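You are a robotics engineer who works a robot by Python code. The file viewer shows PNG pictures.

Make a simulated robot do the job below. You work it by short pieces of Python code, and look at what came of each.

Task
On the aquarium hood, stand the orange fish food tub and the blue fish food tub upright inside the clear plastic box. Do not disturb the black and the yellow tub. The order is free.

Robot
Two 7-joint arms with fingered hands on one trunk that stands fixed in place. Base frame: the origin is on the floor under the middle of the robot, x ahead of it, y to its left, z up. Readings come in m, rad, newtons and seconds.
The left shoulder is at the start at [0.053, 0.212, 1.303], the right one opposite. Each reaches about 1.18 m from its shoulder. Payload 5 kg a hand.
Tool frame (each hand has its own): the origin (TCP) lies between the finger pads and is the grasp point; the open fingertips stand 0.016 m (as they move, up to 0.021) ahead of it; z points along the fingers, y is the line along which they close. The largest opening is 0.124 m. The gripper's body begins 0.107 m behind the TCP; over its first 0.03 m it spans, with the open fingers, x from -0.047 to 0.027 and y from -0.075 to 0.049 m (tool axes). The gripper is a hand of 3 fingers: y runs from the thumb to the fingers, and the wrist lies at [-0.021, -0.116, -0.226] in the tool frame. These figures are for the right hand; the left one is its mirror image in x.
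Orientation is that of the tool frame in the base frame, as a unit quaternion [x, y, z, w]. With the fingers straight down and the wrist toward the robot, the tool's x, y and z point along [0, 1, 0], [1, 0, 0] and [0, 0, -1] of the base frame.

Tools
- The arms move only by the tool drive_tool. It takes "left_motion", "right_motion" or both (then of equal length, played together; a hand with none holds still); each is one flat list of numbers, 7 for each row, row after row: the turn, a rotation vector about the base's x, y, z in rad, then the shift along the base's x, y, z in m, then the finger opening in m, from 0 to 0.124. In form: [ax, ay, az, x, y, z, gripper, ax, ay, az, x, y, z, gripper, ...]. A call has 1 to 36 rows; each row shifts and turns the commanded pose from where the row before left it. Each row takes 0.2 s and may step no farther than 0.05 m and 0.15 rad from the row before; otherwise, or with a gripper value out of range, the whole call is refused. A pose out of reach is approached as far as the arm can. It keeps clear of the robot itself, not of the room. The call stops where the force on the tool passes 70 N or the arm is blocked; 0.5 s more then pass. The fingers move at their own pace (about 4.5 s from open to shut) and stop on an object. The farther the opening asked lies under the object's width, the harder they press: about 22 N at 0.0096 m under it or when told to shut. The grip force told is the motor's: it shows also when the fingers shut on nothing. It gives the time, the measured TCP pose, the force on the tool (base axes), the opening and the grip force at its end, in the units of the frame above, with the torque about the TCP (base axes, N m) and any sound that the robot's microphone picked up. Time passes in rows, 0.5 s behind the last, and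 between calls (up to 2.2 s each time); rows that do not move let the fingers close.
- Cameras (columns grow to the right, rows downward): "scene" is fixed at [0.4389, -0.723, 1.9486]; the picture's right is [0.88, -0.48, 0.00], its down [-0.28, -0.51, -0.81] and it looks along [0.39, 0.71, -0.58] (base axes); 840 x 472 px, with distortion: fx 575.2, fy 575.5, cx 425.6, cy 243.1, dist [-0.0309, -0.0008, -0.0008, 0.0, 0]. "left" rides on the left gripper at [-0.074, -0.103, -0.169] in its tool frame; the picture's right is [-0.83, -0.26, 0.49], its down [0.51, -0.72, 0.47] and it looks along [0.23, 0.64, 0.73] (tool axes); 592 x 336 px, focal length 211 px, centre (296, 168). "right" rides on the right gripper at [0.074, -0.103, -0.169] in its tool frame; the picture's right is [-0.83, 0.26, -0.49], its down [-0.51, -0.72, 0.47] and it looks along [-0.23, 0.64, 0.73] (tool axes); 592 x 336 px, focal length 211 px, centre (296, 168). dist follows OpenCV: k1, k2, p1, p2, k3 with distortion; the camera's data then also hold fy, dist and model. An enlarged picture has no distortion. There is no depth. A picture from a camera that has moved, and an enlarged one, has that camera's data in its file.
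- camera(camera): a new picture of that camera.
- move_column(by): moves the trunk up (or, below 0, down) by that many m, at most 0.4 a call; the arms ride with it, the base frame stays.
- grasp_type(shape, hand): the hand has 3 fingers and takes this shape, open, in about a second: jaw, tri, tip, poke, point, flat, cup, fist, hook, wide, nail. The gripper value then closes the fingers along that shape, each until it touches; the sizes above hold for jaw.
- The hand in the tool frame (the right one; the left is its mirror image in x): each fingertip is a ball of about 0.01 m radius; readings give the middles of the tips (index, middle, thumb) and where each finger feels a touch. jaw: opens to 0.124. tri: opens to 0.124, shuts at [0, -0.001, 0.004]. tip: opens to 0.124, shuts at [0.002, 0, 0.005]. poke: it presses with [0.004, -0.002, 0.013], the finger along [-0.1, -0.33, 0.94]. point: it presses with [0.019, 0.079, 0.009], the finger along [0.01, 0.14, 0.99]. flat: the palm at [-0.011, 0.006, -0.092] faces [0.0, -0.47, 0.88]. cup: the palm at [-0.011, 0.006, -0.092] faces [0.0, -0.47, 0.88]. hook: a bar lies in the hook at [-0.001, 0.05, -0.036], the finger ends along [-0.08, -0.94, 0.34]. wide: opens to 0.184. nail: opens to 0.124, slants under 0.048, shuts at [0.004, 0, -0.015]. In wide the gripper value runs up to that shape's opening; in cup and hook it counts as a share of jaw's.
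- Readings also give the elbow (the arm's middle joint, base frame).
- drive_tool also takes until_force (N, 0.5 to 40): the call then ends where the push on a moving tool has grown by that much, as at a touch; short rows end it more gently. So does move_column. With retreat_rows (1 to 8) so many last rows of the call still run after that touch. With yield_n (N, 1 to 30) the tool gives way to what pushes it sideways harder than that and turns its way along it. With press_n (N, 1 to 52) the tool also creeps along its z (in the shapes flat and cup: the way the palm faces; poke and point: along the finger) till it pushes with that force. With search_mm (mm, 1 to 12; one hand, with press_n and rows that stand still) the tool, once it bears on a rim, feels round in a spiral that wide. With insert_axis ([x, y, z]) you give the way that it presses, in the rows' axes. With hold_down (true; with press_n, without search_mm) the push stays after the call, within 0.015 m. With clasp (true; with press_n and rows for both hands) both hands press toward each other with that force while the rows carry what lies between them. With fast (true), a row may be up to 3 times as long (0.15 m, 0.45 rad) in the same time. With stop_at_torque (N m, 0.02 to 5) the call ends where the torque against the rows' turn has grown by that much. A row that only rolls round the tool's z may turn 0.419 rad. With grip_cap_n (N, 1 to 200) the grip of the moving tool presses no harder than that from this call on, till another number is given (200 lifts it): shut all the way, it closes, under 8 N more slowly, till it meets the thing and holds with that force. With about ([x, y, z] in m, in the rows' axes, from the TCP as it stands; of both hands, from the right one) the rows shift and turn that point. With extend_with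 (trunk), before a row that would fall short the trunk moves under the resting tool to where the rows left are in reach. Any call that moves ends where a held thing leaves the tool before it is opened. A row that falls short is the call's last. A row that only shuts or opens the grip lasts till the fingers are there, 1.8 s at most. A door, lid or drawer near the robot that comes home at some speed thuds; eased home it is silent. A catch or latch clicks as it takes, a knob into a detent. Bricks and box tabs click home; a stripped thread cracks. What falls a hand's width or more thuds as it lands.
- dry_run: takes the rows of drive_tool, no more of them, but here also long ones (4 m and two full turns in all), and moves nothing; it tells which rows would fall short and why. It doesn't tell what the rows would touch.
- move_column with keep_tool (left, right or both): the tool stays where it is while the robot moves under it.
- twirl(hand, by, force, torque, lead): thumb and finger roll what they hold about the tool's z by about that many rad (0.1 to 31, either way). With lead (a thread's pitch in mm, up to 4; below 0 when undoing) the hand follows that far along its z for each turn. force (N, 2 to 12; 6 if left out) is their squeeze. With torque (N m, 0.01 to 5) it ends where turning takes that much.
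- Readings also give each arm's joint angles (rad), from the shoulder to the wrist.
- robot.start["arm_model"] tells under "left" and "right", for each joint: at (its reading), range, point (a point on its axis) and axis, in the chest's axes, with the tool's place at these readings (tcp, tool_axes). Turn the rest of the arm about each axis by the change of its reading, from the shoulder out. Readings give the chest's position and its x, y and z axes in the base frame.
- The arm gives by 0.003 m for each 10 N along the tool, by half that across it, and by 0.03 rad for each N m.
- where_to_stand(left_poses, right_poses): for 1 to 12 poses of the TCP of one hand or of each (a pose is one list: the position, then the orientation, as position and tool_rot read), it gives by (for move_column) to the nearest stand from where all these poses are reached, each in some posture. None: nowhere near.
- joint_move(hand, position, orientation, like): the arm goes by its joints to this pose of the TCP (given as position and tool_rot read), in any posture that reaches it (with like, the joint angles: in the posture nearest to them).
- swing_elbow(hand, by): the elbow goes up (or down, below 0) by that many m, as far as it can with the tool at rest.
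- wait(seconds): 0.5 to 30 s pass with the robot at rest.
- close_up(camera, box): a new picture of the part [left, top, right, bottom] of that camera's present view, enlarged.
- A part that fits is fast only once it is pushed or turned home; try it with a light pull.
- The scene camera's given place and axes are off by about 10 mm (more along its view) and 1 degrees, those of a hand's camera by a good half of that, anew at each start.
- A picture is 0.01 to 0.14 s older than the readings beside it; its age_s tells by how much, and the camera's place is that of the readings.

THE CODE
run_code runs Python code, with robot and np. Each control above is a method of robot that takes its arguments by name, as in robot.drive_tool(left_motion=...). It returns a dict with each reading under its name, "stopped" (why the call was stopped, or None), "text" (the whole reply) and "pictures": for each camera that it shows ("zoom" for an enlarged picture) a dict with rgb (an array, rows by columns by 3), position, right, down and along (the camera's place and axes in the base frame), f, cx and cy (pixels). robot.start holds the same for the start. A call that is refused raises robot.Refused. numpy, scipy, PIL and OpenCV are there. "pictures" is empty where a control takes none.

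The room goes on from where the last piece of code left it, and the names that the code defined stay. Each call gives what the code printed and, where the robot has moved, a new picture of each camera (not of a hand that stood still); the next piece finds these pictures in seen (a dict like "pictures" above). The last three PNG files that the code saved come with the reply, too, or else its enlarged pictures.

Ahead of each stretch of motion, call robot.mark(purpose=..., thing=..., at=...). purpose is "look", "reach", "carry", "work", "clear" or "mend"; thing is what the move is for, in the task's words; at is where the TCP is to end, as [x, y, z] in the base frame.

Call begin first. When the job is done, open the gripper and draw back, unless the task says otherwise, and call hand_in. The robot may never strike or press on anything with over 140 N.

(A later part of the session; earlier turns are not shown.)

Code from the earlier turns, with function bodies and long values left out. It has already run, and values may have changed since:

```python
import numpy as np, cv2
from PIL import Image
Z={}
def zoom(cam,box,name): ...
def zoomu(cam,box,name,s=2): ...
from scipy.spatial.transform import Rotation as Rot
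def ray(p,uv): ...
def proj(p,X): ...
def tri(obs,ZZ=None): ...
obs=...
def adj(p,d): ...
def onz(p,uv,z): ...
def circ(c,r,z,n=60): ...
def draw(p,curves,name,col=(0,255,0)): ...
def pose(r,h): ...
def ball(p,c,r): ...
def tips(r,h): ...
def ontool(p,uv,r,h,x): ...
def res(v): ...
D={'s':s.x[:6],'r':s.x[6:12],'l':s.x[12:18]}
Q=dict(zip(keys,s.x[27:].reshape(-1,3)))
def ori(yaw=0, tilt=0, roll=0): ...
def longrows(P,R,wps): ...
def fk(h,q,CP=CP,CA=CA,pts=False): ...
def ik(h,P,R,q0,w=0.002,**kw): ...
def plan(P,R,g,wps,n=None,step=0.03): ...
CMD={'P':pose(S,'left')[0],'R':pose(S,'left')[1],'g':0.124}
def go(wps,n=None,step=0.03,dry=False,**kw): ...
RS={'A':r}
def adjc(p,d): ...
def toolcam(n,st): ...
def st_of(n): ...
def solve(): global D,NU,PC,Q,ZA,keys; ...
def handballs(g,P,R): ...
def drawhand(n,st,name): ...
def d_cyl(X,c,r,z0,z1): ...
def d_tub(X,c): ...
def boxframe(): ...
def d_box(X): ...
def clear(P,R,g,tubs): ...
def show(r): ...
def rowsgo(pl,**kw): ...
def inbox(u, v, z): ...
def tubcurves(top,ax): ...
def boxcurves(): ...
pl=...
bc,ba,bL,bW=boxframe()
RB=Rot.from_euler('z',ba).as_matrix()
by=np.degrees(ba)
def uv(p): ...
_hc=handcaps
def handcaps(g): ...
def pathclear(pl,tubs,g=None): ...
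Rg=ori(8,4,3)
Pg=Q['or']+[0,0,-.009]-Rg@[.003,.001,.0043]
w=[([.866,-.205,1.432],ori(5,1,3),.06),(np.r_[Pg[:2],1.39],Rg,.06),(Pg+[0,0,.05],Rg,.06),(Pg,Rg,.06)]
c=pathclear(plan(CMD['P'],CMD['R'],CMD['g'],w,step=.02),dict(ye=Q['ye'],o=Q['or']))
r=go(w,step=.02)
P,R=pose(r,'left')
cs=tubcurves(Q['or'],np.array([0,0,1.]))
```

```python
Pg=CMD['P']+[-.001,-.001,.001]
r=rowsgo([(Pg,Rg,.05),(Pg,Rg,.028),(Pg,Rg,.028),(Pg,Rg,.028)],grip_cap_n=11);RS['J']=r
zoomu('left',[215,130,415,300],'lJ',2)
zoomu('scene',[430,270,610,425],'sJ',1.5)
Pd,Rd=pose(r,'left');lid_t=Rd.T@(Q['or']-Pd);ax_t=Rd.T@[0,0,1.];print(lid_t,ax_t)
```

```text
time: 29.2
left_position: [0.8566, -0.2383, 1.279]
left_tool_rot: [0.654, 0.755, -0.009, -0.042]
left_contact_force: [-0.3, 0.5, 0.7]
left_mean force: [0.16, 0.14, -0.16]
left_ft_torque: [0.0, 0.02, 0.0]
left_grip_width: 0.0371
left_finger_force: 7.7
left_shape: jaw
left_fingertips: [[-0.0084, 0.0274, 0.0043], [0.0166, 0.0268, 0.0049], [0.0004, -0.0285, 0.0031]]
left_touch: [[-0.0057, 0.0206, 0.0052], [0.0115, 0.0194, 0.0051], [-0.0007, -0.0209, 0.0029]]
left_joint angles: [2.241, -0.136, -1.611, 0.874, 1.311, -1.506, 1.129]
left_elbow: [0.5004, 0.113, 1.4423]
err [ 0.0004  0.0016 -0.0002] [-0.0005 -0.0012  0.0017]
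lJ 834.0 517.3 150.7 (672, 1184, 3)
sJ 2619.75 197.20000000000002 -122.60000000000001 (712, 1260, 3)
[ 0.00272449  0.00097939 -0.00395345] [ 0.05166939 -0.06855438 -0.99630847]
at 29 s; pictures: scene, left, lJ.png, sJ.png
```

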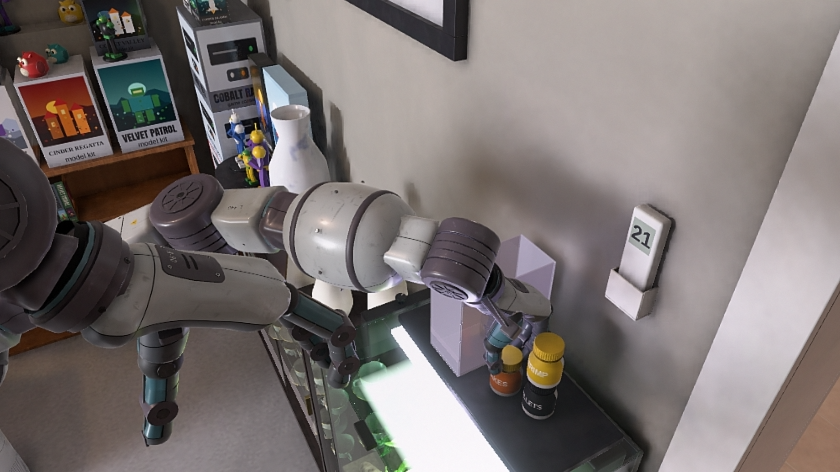

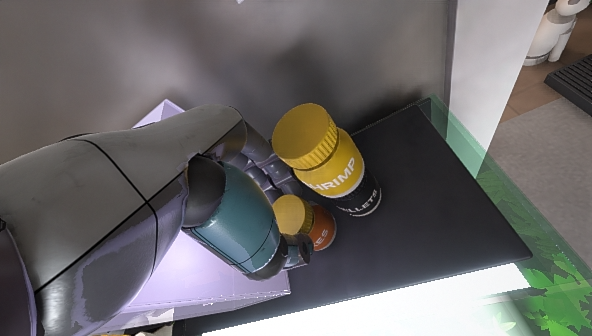

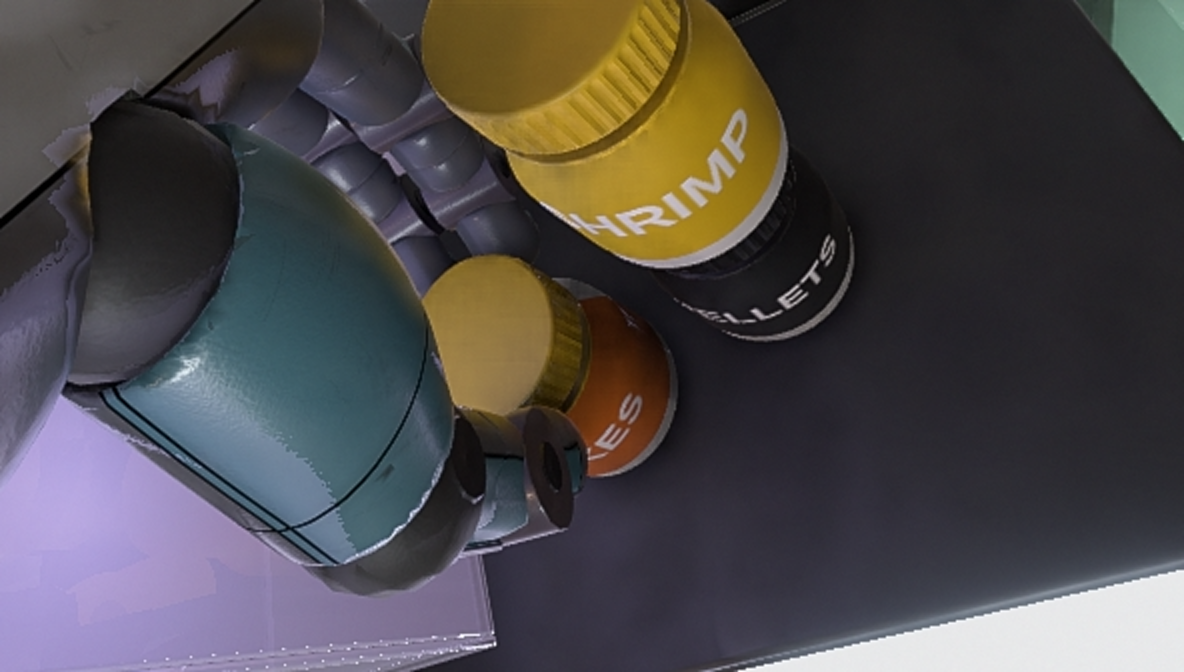

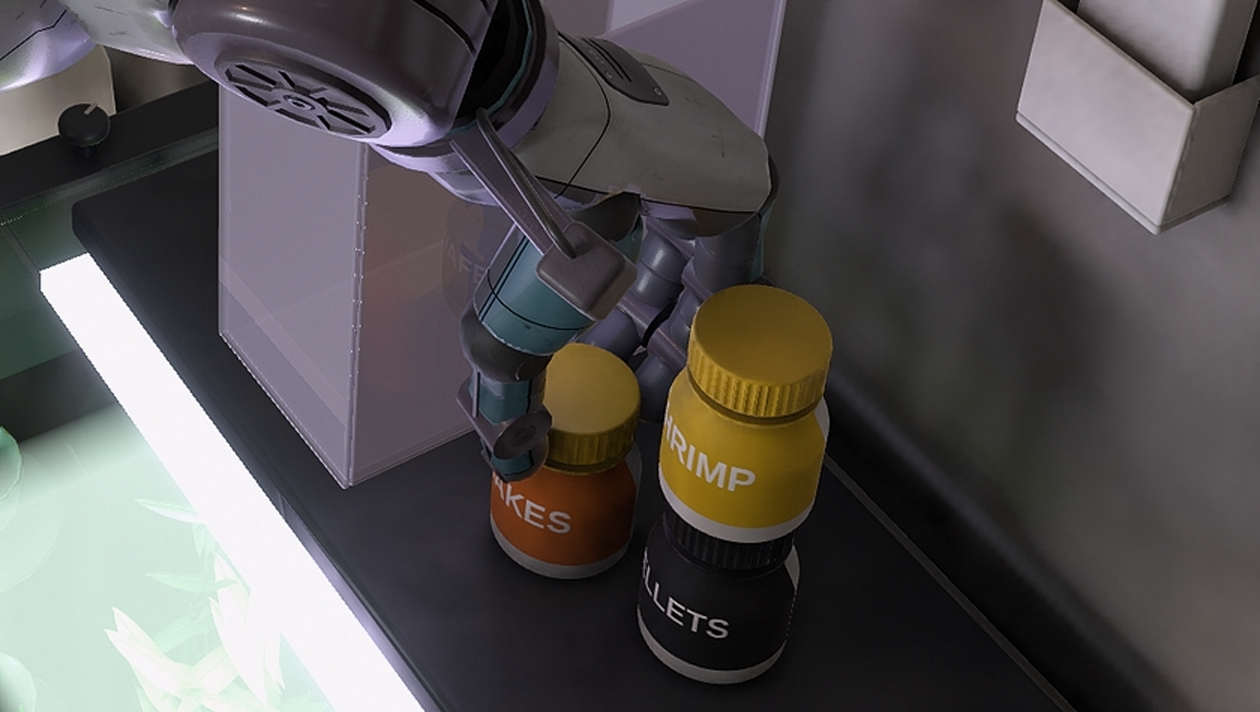

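```python
prof=[(0,.021),(.007,.021),(.014,.021),(.022,.021),(.028,.0247),(.04,.0247),(.05,.0247),(.06,.0247),(.069,.0247),(.071,.023)]
def tubpts(top,ax):
    a=np.cross(ax,[1,0,0]);a/=np.linalg.norm(a);b=np.cross(ax,a);t=np.linspace(0,2*np.pi,48,endpoint=False)[:,None]
    return np.concatenate([top-h*ax+rr*(np.cos(t)*a+np.sin(t)*b) for h,rr in prof])
def clear2(P,R,g,tubs):
    o=clear(P,R,g,tubs);X=tubpts(P+R@lid_t,R@ax_t)
    d=d_box(X);d.update({k:d_tub(X,c) for k,c in tubs.items()})
    o.update({'T'+k:(round(float(v.min())*1000,1),round(float(X[v.argmin(),2]),3)) for k,v in d.items() if v.min()<.025})
    return o
def W(u,z,t,v=.001,g=.028): return (inbox(u,v,z),ori(by,t,3),g)
for a in[(.068,1.47,6),(.064,1.42,10),(.058,1.38,14),(.052,1.345,18),(.052,1.33,18),(.052,1.314,18),(.06,1.311,12),(.075,1.308,5),(.088,1.305,-1.5)]:
    p,R,_=W(*a);X=tubpts(p+R@lid_t,R@ax_t);print(a,clear2(p,R,.037,dict(bl=Q['bl2'])),uv(X[X[:,0].argmax()]))
b3=inbox(.143,.002,1.286)
for a in[(.061,1.284,9.5),(.064,1.283,8),(.059,1.285,12)]:
    p,R,_=W(*a);print(a,clear2(p,R,.037,dict(bl=b3)),clear(p,R,.048,dict(bl=b3)))
P=CMD['P']
w=[(P+[-.003,.002,.04],Rg,.028),(P+[-.006,.003,.14],Rg,.028),([.853,-.222,1.468],ori(6,4,3),.028),([.862,-.175,1.485],ori(3,5,3),.028),W(.068,1.468,6)]
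for p,R,_ in plan(CMD['P'],CMD['R'],.028,w,step=.025):print(p.round(3),clear2(p,R,.037,dict(ye=Q['ye'],bk=Q['ye']-[0,0,.071])))
go(w+[W(.058,1.38,14),W(.052,1.345,18),W(.052,1.314,18)],dry=True)
```

```text
(0.068, 1.47, 6) {} [0.0931 0.0032 1.4451]
(0.064, 1.42, 10) {'left': (28.6, 5), 'Tleft': (13.3, 1.355), 'Tright': (20.4, 1.374)} [0.0873 0.0031 1.3934]
(0.058, 1.38, 14) {'near': (17.6, 9), 'left': (13.1, 4), 'right': (22.8, 1), 'Tnear': (23.5, 1.32), 'Tleft': (13.4, 1.356), 'Tright': (20.4, 1.316)} [0.0806 0.0032 1.3801]
(0.052, 1.345, 18) {'near': (5.5, 8), 'left': (10.7, 3), 'right': (17.1, 0), 'Tnear': (13.4, 1.288), 'Tleft': (13.4, 1.321), 'Tright': (20.4, 1.282), 'Tbl': (15.2, 1.294)} [0.0745 0.0032 1.3435]
(0.052, 1.33, 18) {'near': (5.5, 8), 'left': (10.7, 3), 'right': (16.1, 0), 'bl': (21.4, 2), 'Tnear': (13.4, 1.273), 'Tleft': (13.4, 1.306), 'Tright': (20.4, 1.267), 'Tbl': (10.8, 1.289)} [0.0745 0.0032 1.3285]
(0.052, 1.314, 18) {'near': (5.5, 8), 'left': (10.7, 3), 'right': (13.3, 10), 'bl': (5.7, 2), 'Tnear': (13.4, 1.257), 'Tleft': (13.4, 1.29), 'Tright': (20.4, 1.251), 'Tbl': (7.5, 1.284)} [0.0745 0.0032 1.3125]
(0.06, 1.311, 12) {'near': (6.5, 7), 'left': (11.1, 3), 'right': (14.4, 10), 'bl': (4.8, 2), 'Tleft': (13.3, 1.246), 'Tright': (20.4, 1.287), 'Tbl': (-2.8, 1.252)} [0.0826 0.0032 1.3119]
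(0.075, 1.308, 5) {'near': (13.5, 7), 'far': (20.4, 3), 'left': (11.5, 3), 'right': (14.9, 0), 'bl': (5.0, 2), 'Tleft': (13.3, 1.243), 'Tright': (20.4, 1.284), 'Tbl': (-22.9, 1.241)} [0.1005 0.0032 1.2835]
(0.088, 1.305, -1.5) {'near': (19.6, 7), 'far': (12.0, 3), 'left': (11.9, 3), 'right': (14.1, 6), 'bl': (5.1, 2), 'Tleft': (13.3, 1.24), 'Tright': (20.4, 1.281), 'Tbl': (-6.6, 1.241)} [0.12   0.0032 1.2428]
(0.061, 1.284, 9.5) {'near': (4.6, 7), 'left': (5.7, 12), 'right': (8.8, 10), 'bl': (7.8, 4), 'Tleft': (13.3, 1.219), 'Tright': (20.4, 1.26)} {'near': (4.1, 7), 'far': (27.7, 3), 'left': (5.7, 12), 'right': (8.8, 10), 'bl': (3.8, 4)}
(0.064, 1.283, 8) {'near': (5.9, 7), 'far': (29.6, 3), 'left': (5.7, 12), 'right': (8.7, 10), 'bl': (6.2, 4), 'Tleft': (13.3, 1.218), 'Tright': (20.4, 1.259)} {'near': (5.3, 7), 'far': (25.5, 3), 'left': (5.7, 12), 'right': (8.7, 10), 'bl': (1.8, 4)}
(0.059, 1.285, 12) {'near': (5.5, 7), 'left': (5.6, 12), 'right': (8.9, 10), 'bl': (8.2, 4), 'Tleft': (13.3, 1.22), 'Tright': (20.4, 1.261)} {'near': (5.0, 7), 'far': (28.4, 3), 'left': (5.6, 12), 'right': (8.9, 10), 'bl': (4.1, 4)}
[ 0.856 -0.24   1.283] {'right': (18.7, 12), 'ye': (17.3, 10), 'bk': (21.6, 2), 'Tye': (16.5, 1.287), 'Tbk': (12.8, 1.259)}
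[ 0.855 -0.239  1.295] {'right': (19.2, 12), 'ye': (18.6, 2), 'bk': (22.7, 2), 'Tye': (17.5, 1.299), 'Tbk': (13.8, 1.259)}
[ 0.853 -0.238  1.315] {'right': (18.5, 3), 'ye': (19.4, 2), 'Tye': (15.1, 1.291), 'Tbk': (15.2, 1.259)}
[ 0.852 -0.238  1.338] {'right': (18.1, 3), 'ye': (19.7, 2), 'Tye': (15.9, 1.314), 'Tbk': (19.7, 1.282)}
[ 0.851 -0.237  1.362] {'right': (21.2, 4), 'ye': (23.6, 2), 'Tye': (16.4, 1.326), 'Tbk': (24.4, 1.297)}
[ 0.851 -0.237  1.386] {'right': (24.7, 4), 'Tye': (16.8, 1.33)}
[ 0.85  -0.237  1.41 ] {'Tye': (21.0, 1.354)}
[ 0.851 -0.235  1.434] {'Tright': (25.0, 1.369)}
[ 0.852 -0.228  1.459] {'Tright': (21.0, 1.394)}
[ 0.854 -0.215  1.473] {}
[ 0.859 -0.192  1.483] {}
[ 0.864 -0.168  1.484] {}
[ 0.868 -0.151  1.478] {}
[ 0.871 -0.14   1.471] {}
[ 0.872 -0.137  1.468] {'Tleft': (24.2, 1.401)}
DRY 20 every row is in reach
left fingertips at the last pose, as now bent (base frame): [[0.881, -0.145, 1.301], [0.88, -0.12, 1.302], [0.828, -0.138, 1.32]]
at 29 s; pictures: scene
```

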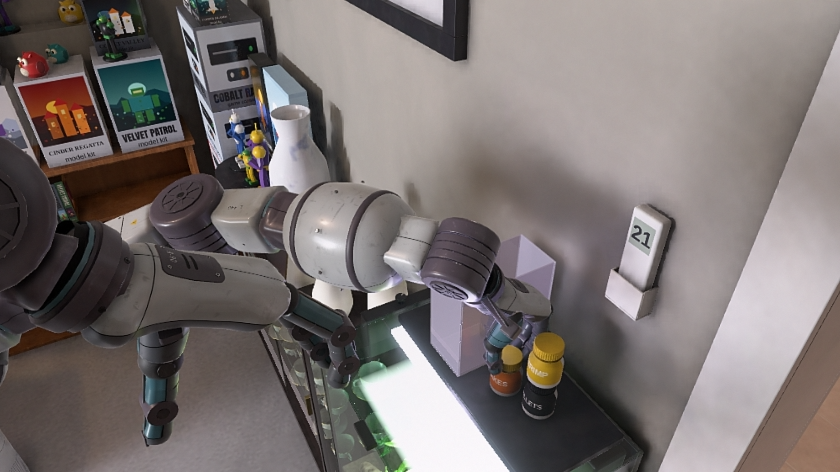

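```python
robot.mark(purpose='carry',thing='orange fish food tub',at=inbox(.06,.001,1.284).tolist())
r=go(w,step=.022);RS['K']=r
zoomu('left',[215,130,415,336],'lK',2)
zoomu('scene',[400,150,590,330],'sK',1.5)
zoomu('right',[165,0,325,140],'rK',2)
P,R=pose(r,'left');cs=tubcurves(P+R@lid_t,R@ax_t)+boxcurves()
for n,o in(('lK','o1.png'),('sK','o2.png'),('rK','o3.png')):draw(adjc(Z[n],D[n[0]]),cs,o)
```

```text
time: 33.1
left_position: [0.8717, -0.1365, 1.4673]
left_tool_rot: [0.699, 0.713, -0.019, -0.053]
left_contact_force: [-0.5, -0.1, -0.3]
left_ft_torque: [0.02, -0.05, -0.02]
left_grip_width: 0.0366
left_finger_force: 7.4
left_shape: jaw
left_fingertips: [[-0.0085, 0.0268, 0.006], [0.0166, 0.0268, 0.0049], [0.0004, -0.0285, 0.0031]]
left_touch: [[-0.0058, 0.0204, 0.0046], [0.0131, 0.0188, 0.0051], [-0.0006, -0.0212, 0.0035]]
left_joint angles: [2.412, -0.089, -1.482, 0.628, 1.417, -1.604, 0.702]
left_elbow: [0.4744, 0.1355, 1.5238]
left joints allow a turn about the tool's z of: [0.873, -0.349]
trunk travel left (down, up): [-0.491, 0.073]
chest position: [0.0351, 0.0002, 1.3097]
err [-0.0004  0.0004 -0.0007] [-0.0033 -0.0033  0.0016]
lK 688.2 530.5 124.5 (672, 1184, 3)
sK 2267.25 355.45000000000005 368.04999999999995 (712, 1260, 3)
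rK 1012.8 837.3 806.9 (672, 1184, 3)
at 33 s; pictures: scene, left, o1.png, o2.png, o3.png
```

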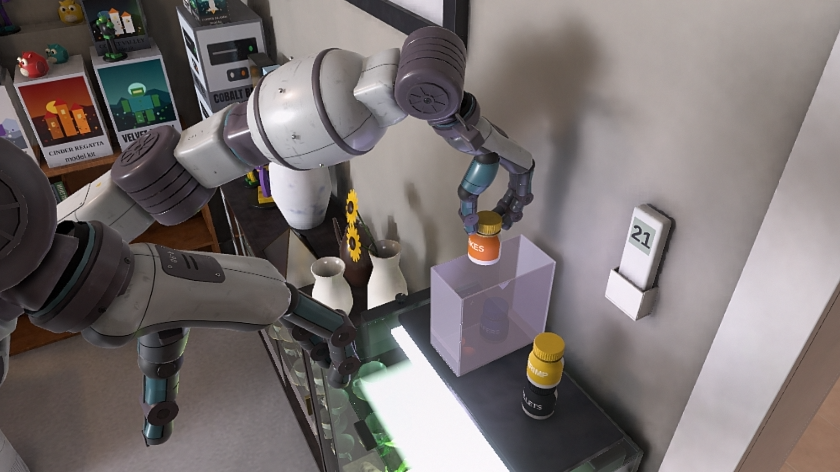

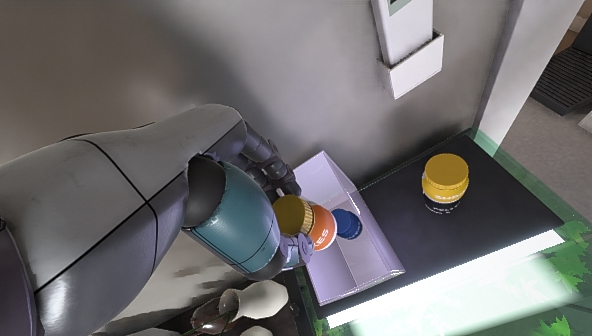

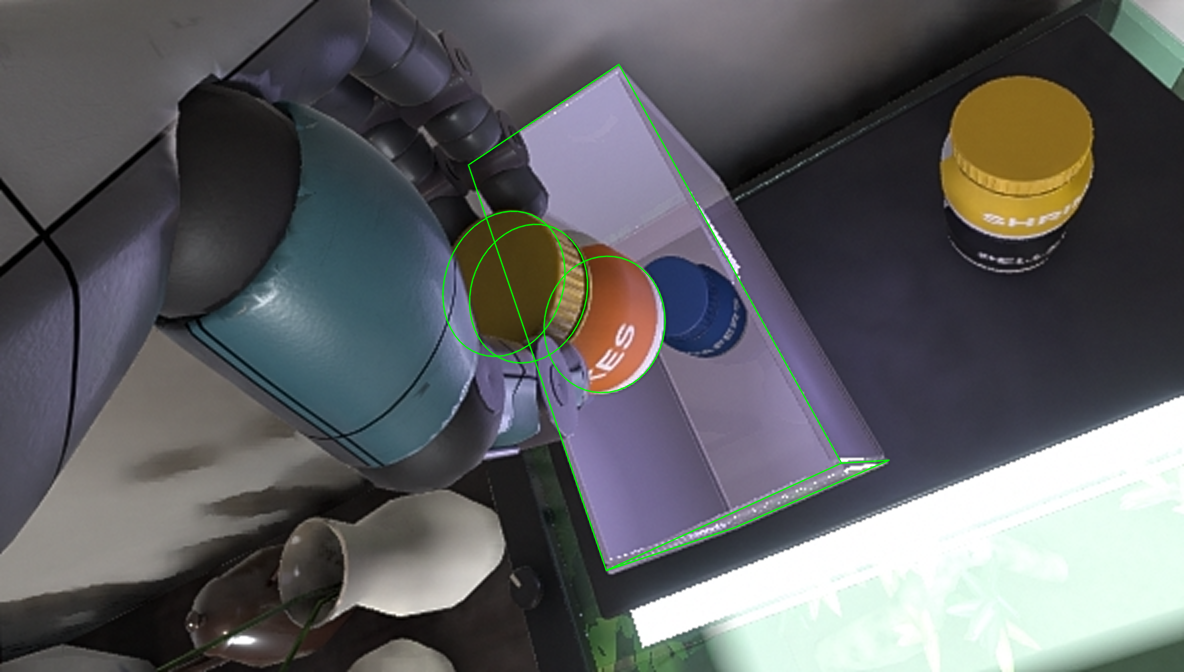

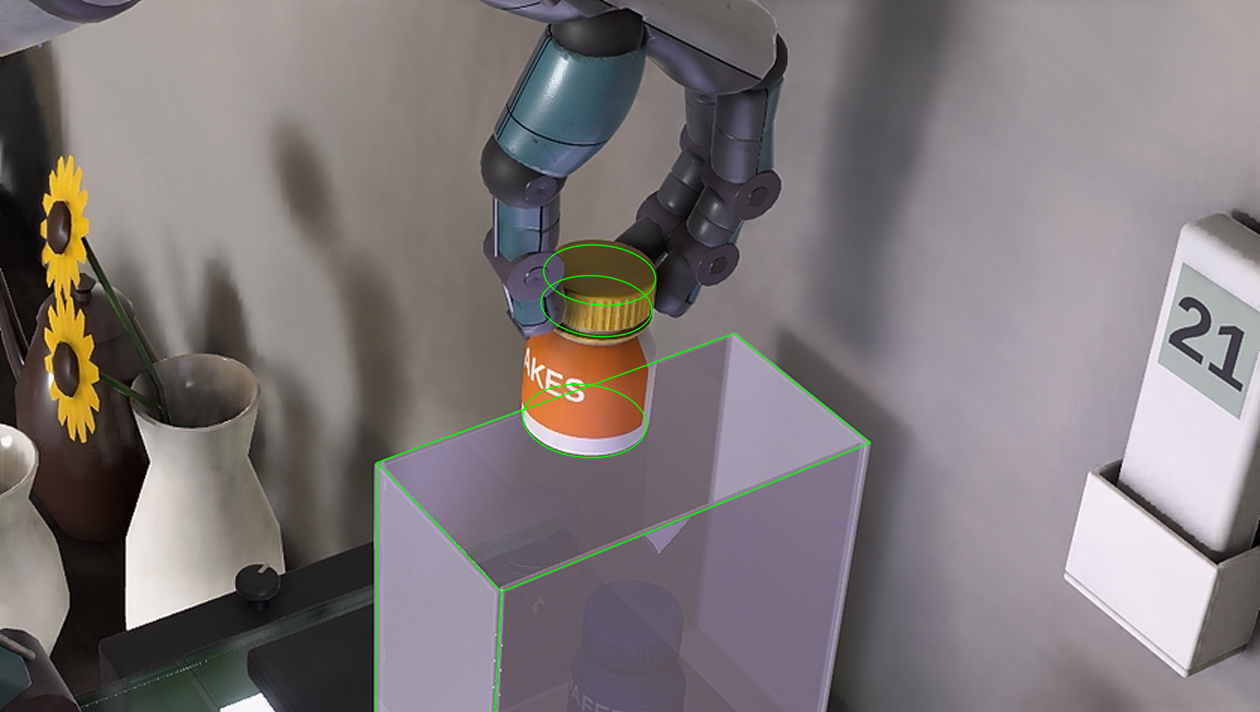

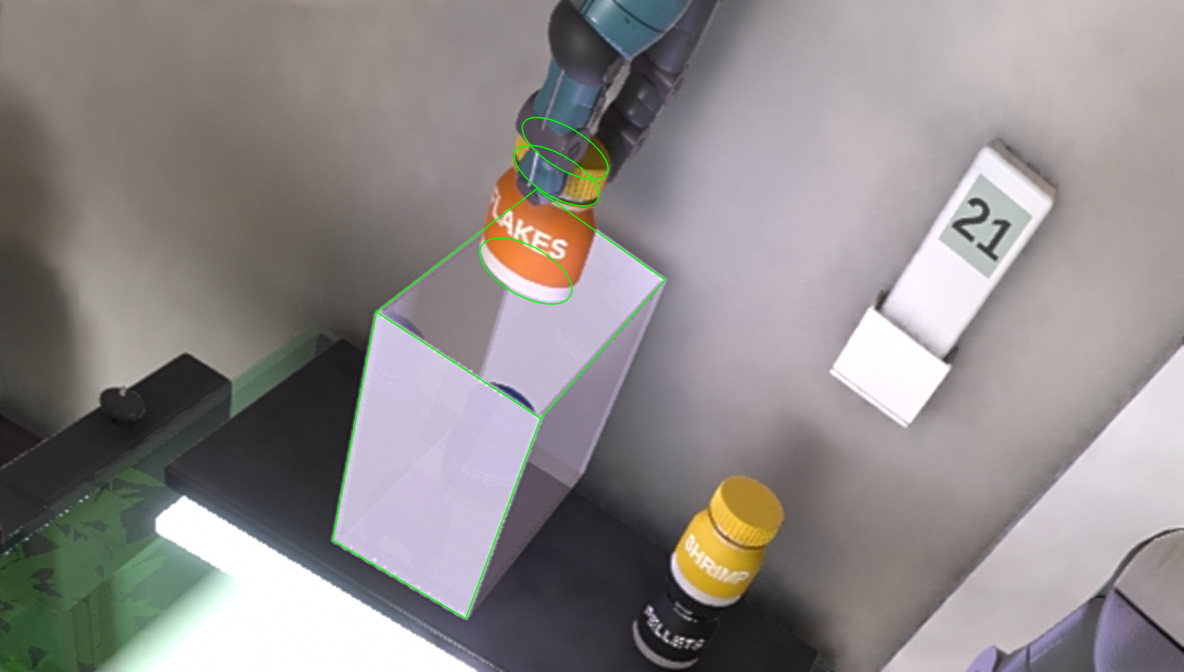

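```python
w=[W(.064,1.42,10),W(.058,1.38,14.5),W(.0525,1.345,18),W(.0525,1.315,18)]
r=go(w,step=.013);RS['L']=r
def enh(n):
    im=Z[n]['rgb'];lab=cv2.cvtColor(np.ascontiguousarray(im),cv2.COLOR_RGB2LAB);lab[...,0]=cv2.createCLAHE(3.0,(4,4)).apply(lab[...,0]);Z[n]['rgb']=cv2.cvtColor(lab,cv2.COLOR_LAB2RGB);Image.fromarray(Z[n]['rgb']).save(n+'.png')
zoomu('left',[170,70,420,320],'lL',2);enh('lL')
zoomu('scene',[410,215,580,380],'sL',1.5);enh('sL')
```

```text
time: 36.8
left_position: [0.8569, -0.1361, 1.3155]
left_tool_rot: [0.689, 0.708, -0.092, -0.126]
left_contact_force: [0.4, 0.3, -0.1]
left_ft_torque: [0.05, 0.01, 0.01]
left_grip_width: 0.0366
left_finger_force: 8.1
left_shape: jaw
left_fingertips: [[-0.0085, 0.0268, 0.006], [0.0166, 0.0268, 0.0049], [-0.0008, -0.029, 0.0025]]
left_touch: [[-0.0044, 0.0195, 0.0052], [0.0132, 0.0195, 0.005], [0.0, -0.0209, 0.0035]]
left_joint angles: [2.234, -0.017, -1.508, 0.799, 1.466, -1.634, 0.817]
left_elbow: [0.5083, 0.1651, 1.4485]
left joints allow a turn about the tool's z of: [1.222, -0.698]
trunk travel left (down, up): [-0.491, 0.073]
chest position: [0.0339, 0.0003, 1.3127]
err [0.0003 0.0011 0.0005] [-0.0006 -0.0051  0.0033]
lL 567.2 595.1 263.9 (672, 1184, 3)
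sL 2471.7 330.4 120.85000000000001 (712, 1260, 3)
at 37 s; pictures: scene, left, lL.png, sL.png
```

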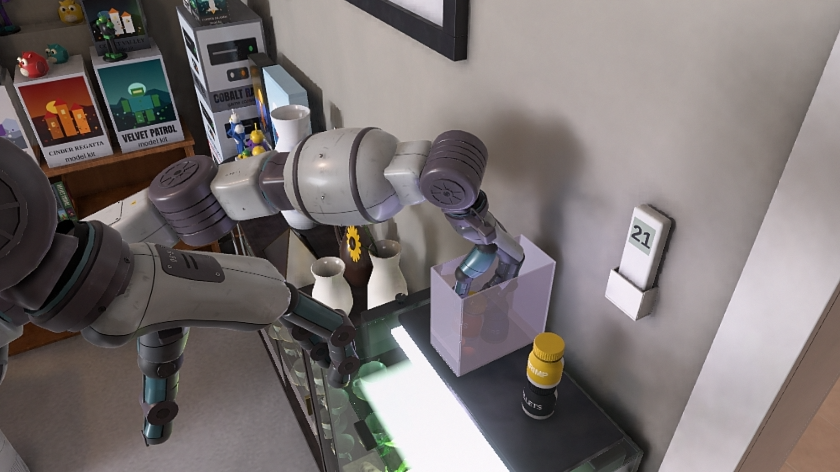

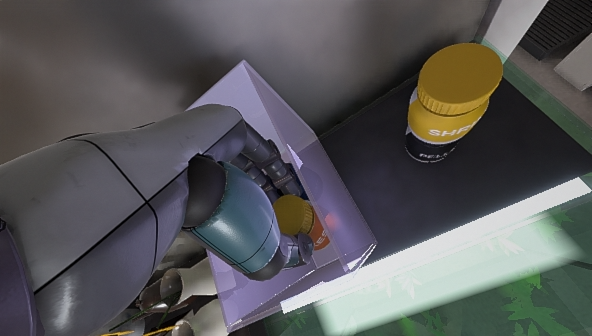

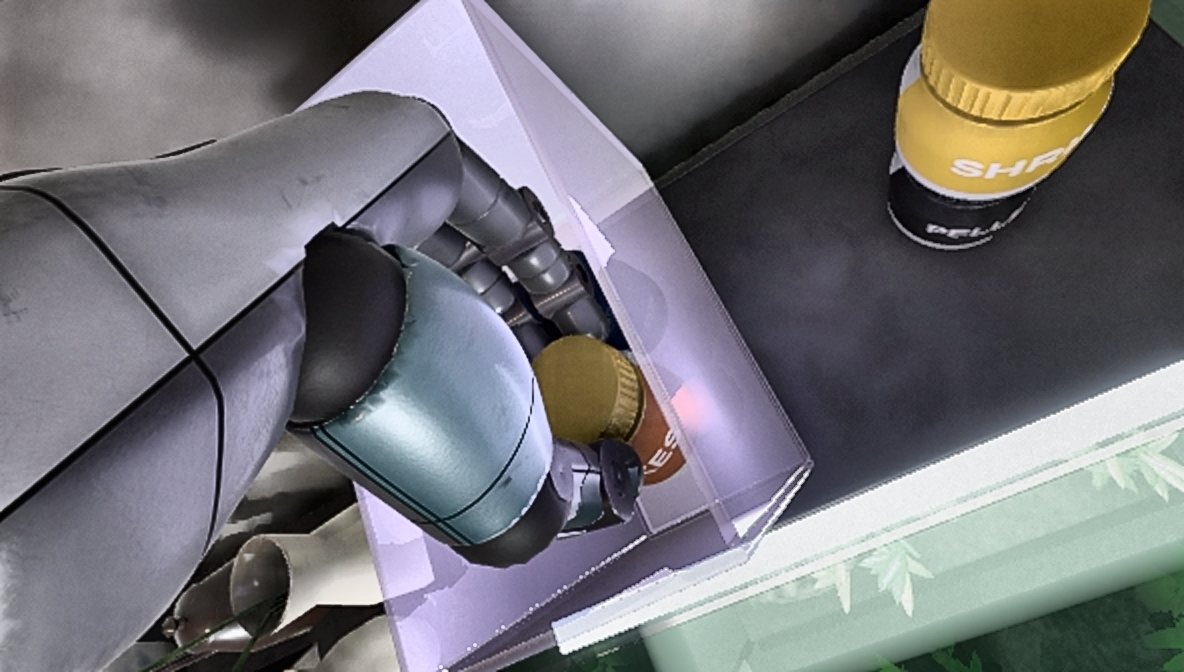

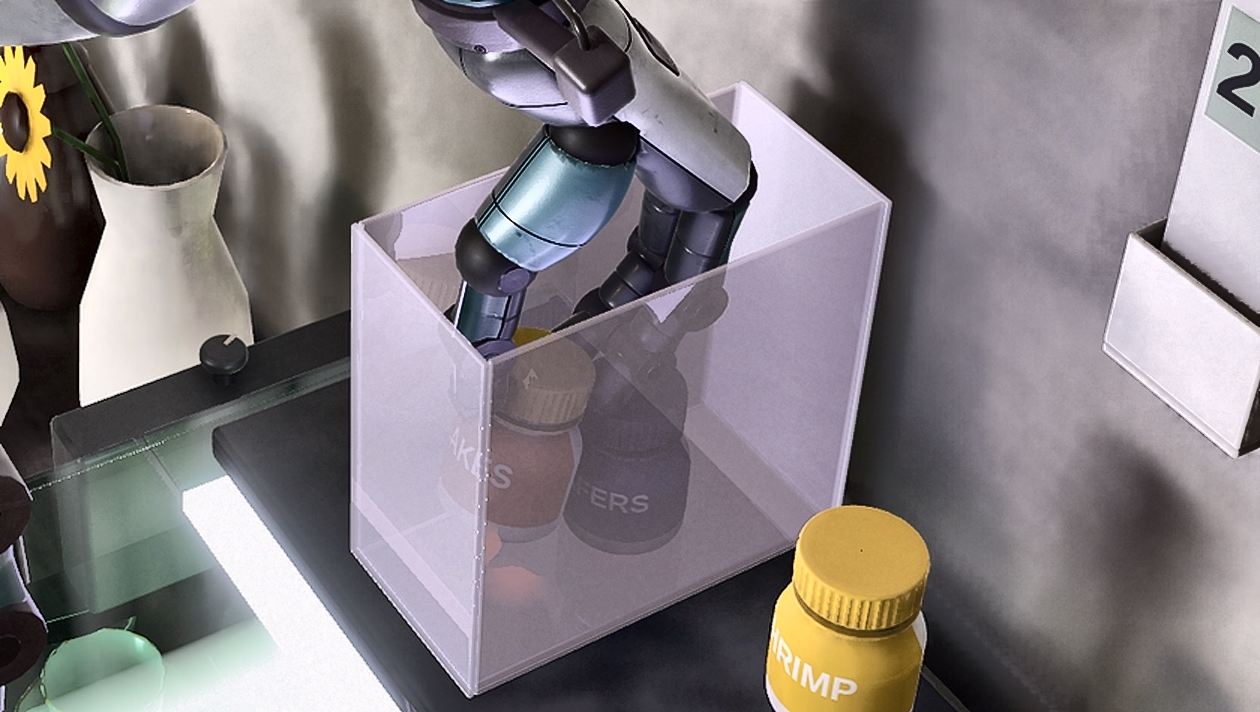

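```python
w=[W(.0595,1.3115,12,v=.0005),W(.068,1.308,5,v=.0005),W(.076,1.3055,0,v=.0005),W(.087,1.3045,-1.5,v=.0005)]
print(pathclear(plan(CMD['P'],CMD['R'],.028,w,n=16),{},.037))
robot.mark(purpose='work',thing='blue fish food tub',at=w[-1][0].tolist())
r=go(w,n=16,until_force=4);RS['M']=r
zoomu('left',[170,70,420,320],'lM',2);enh('lM')
zoomu('scene',[410,215,580,380],'sM',1.5);enh('sM')
zoomu('right',[175,25,285,135],'rM',2);enh('rM')
```

```text
{'near': (6.0, 7, np.float64(1.311)), 'left': (10.8, 3, np.float64(1.315)), 'right': (13.5, 6, np.float64(1.305)), 'far': (13.0, 3, np.float64(1.304))}
time: 40.5
left_position: [0.8908, -0.1373, 1.304]
left_tool_rot: [0.703, 0.711, 0.026, -0.01]
left_contact_force: [0.6, 0.0, -1.1]
left_ft_torque: [-0.05, 0.0, -0.03]
left_grip_width: 0.0339
left_finger_force: 7.4
left_shape: jaw
left_fingertips: [[-0.0098, 0.0265, 0.0048], [0.0166, 0.0268, 0.0049], [0.0014, -0.0288, 0.0041]]
left_touch: [[-0.0055, 0.0195, 0.0055], [0.0135, 0.0193, 0.0058], [0.0009, -0.0207, 0.0036]]
left_joint angles: [2.248, 0.096, -1.588, 1.089, 1.25, -1.405, 1.012]
left_elbow: [0.51, 0.2226, 1.4499]
left joints allow a turn about the tool's z of: [1.571, -1.047]
trunk travel left (down, up): [-0.491, 0.073]
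chest position: [0.0347, 0.0003, 1.311]
err [-0.0003 -0.0002 -0.0005] [-0.0016  0.0032 -0.0036]
lM 567.2 595.1 263.9 (672, 1184, 3)
sM 2471.7 330.4 120.85000000000001 (712, 1260, 3)
rM 1289.0 995.7 874.1 (672, 1184, 3)
at 40 s; pictures: scene, left, lM.png, sM.png, rM.png
```

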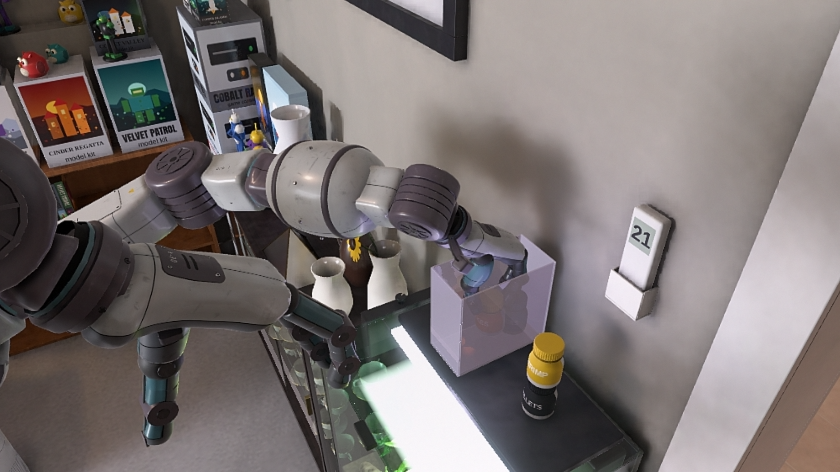

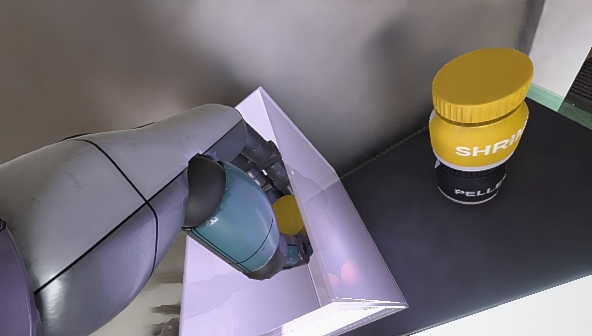

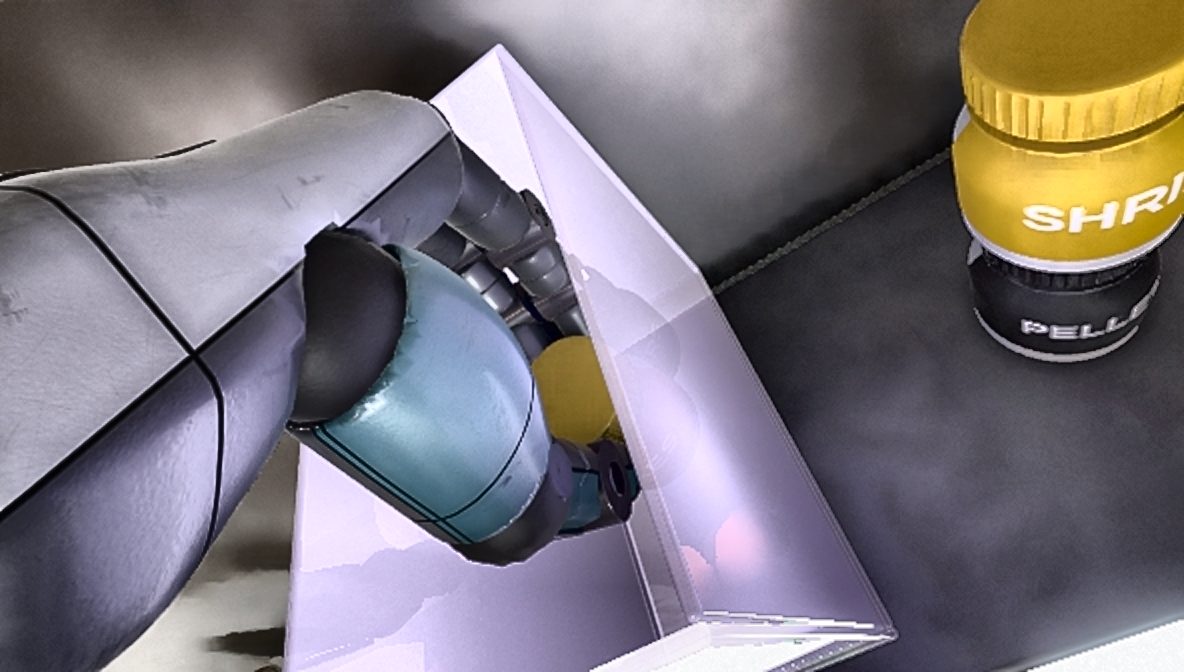

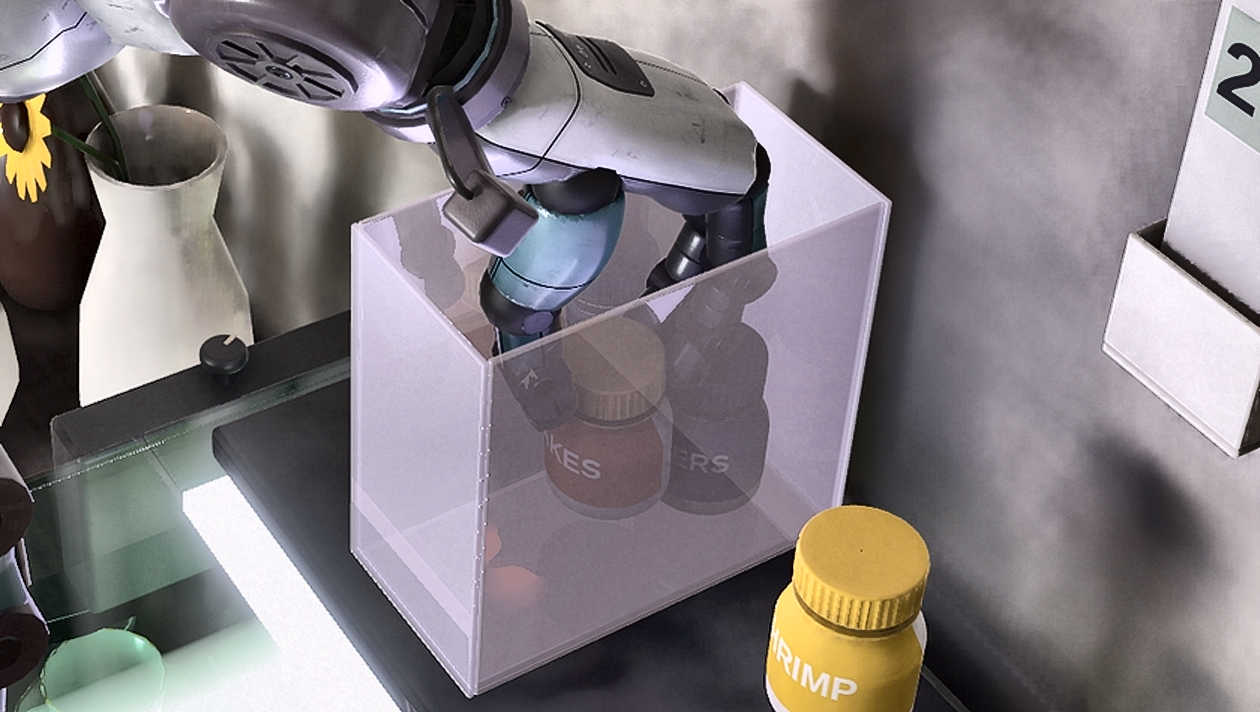

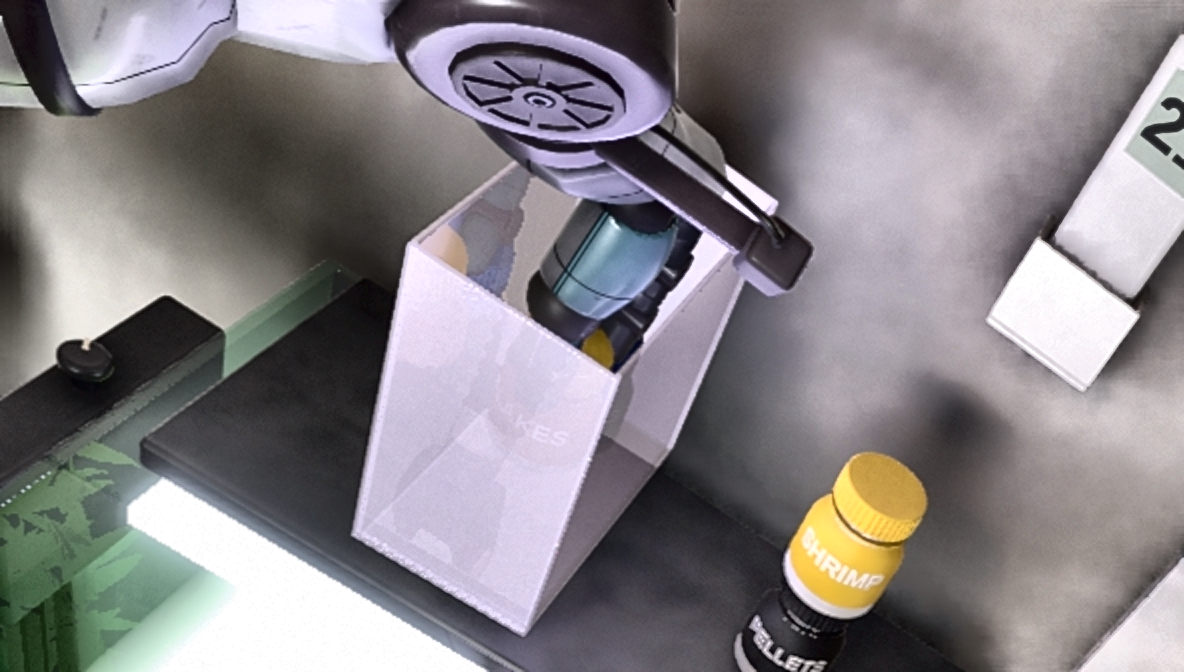

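```python
p=adjc(Z['sM'],D['s'])
d=onz(p,(707,515),1.216)-onz(p,(627,555),1.216);b3=Q['bl2']+d;print(d,uv(b3))
P,R=pose(r,'left')
draw(p,tubcurves(b3,np.array([0,0,1.]))+tubcurves(P+R@lid_t,R@ax_t)+boxcurves(),'o1.png')
for a in[(.061,1.284,9.5),(.060,1.284,10.5),(.062,1.283,8.5),(.059,1.285,12)]:
    pp,R,_=W(*a,v=0);print(a,clear2(pp,R,.037,dict(bl=b3)),clear(pp,R,.048,dict(bl=b3)))
```

```text
[ 4.14786231e-02  2.61712475e-03 -2.22044605e-16] [0.1416 0.0047 1.286 ]
(0.061, 1.284, 9.5) {'near': (4.6, 7), 'left': (6.7, 12), 'right': (7.8, 10), 'bl': (5.7, 4), 'Tleft': (14.3, 1.219), 'Tright': (19.4, 1.26)} {'near': (4.1, 7), 'far': (27.7, 3), 'left': (6.7, 12), 'right': (7.8, 10), 'bl': (1.2, 4)}
(0.06, 1.284, 10.5) {'near': (4.8, 7), 'left': (6.6, 12), 'right': (7.8, 10), 'bl': (5.6, 4), 'Tleft': (14.3, 1.219), 'Tright': (19.4, 1.26)} {'near': (4.2, 7), 'far': (28.1, 3), 'left': (6.6, 12), 'right': (7.8, 10), 'bl': (1.5, 4)}
(0.062, 1.283, 8.5) {'near': (4.4, 7), 'left': (6.7, 12), 'right': (7.7, 10), 'bl': (5.1, 4), 'Tleft': (14.3, 1.218), 'Tright': (19.4, 1.259)} {'near': (3.9, 7), 'far': (27.2, 3), 'left': (6.7, 12), 'right': (7.7, 10), 'bl': (0.5, 4)}
(0.059, 1.285, 12) {'near': (5.5, 7), 'left': (6.6, 12), 'right': (7.9, 10), 'bl': (5.9, 4), 'Tleft': (14.3, 1.22), 'Tright': (19.4, 1.261)} {'near': (5.0, 7), 'far': (28.4, 3), 'left': (6.6, 12), 'right': (7.9, 10), 'bl': (1.9, 4)}
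at 40 s; pictures: o1.png
```

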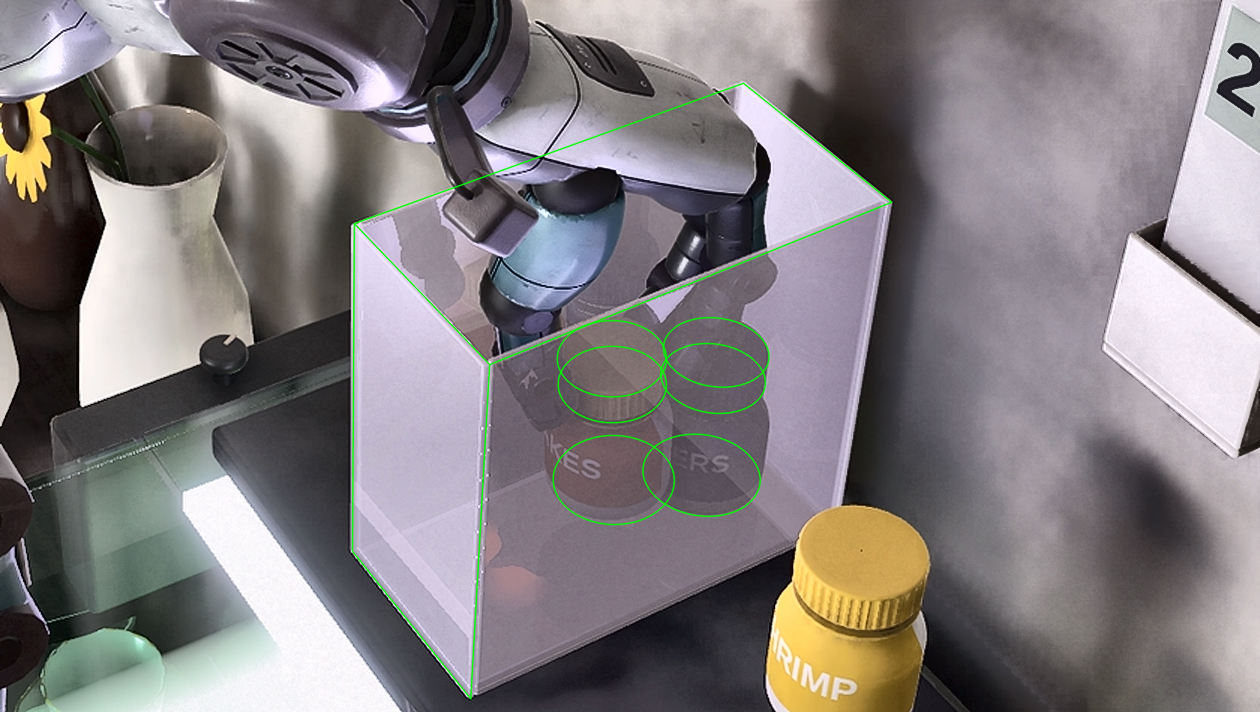

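```python
Pf,Rf,_=W(.062,1.284,8.3,v=0)
robot.mark(purpose='carry',thing='orange fish food tub',at=Pf.tolist())
pl=plan(CMD['P'],CMD['R'],.028,[W(.07,1.3055,5,v=0),W(.062,1.299,8.3,v=0)],n=8)
pl+=[(np.r_[Pf[:2],z],Rf,.028) for z in(1.295,1.291,1.288,1.286,1.2845,1.283,1.2815,1.280,1.2785,1.277)]
print(pathclear(pl[:-4],dict(bl=b3),.037))
r=rowsgo(pl,until_force=2.5);RS['N']=r
zoomu('left',[170,40,420,320],'lN',2);enh('lN')
zoomu('scene',[410,215,580,380],'sN',1.5);enh('sN')
```

```text
{'near': (4.2, 7, np.float64(1.299)), 'far': (13.6, 3, np.float64(1.305)), 'left': (6.7, 12, np.float64(1.283)), 'right': (7.7, 10, np.float64(1.288)), 'bl': (5.2, 4, np.float64(1.283))}
time: 44.3
left_position: [0.8656, -0.1369, 1.2824]
left_tool_rot: [0.697, 0.713, -0.035, -0.067]
left_contact_force: [0.1, -0.1, 1.1]
left_ft_torque: [-0.01, 0.01, 0.01]
left_grip_width: 0.0365
left_finger_force: 8.9
left_shape: jaw
left_fingertips: [[-0.0098, 0.0265, 0.0048], [0.0155, 0.0258, 0.0041], [-0.0002, -0.0297, 0.0043]]
left_touch: [[-0.0046, 0.0206, 0.005], [0.0127, 0.019, 0.0052], [0.0012, -0.0208, 0.003]]
left_joint angles: [2.218, 0.075, -1.56, 1.033, 1.36, -1.497, 0.965]
left_elbow: [0.5152, 0.2122, 1.4389]
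stopped in row 17 (left hand): the force on the tool changed by as much as was asked; the commanded pose now lies on the row's line, as far along as the tool got
err [-0.0006  0.0011  0.0054] [-0.0056 -0.001   0.0037]
lN 506.4 594.9 307.7 (672, 1184, 3)
sN 2471.7 330.4 120.85000000000001 (712, 1260, 3)
at 44 s; pictures: scene, left, lN.png, sN.png
```

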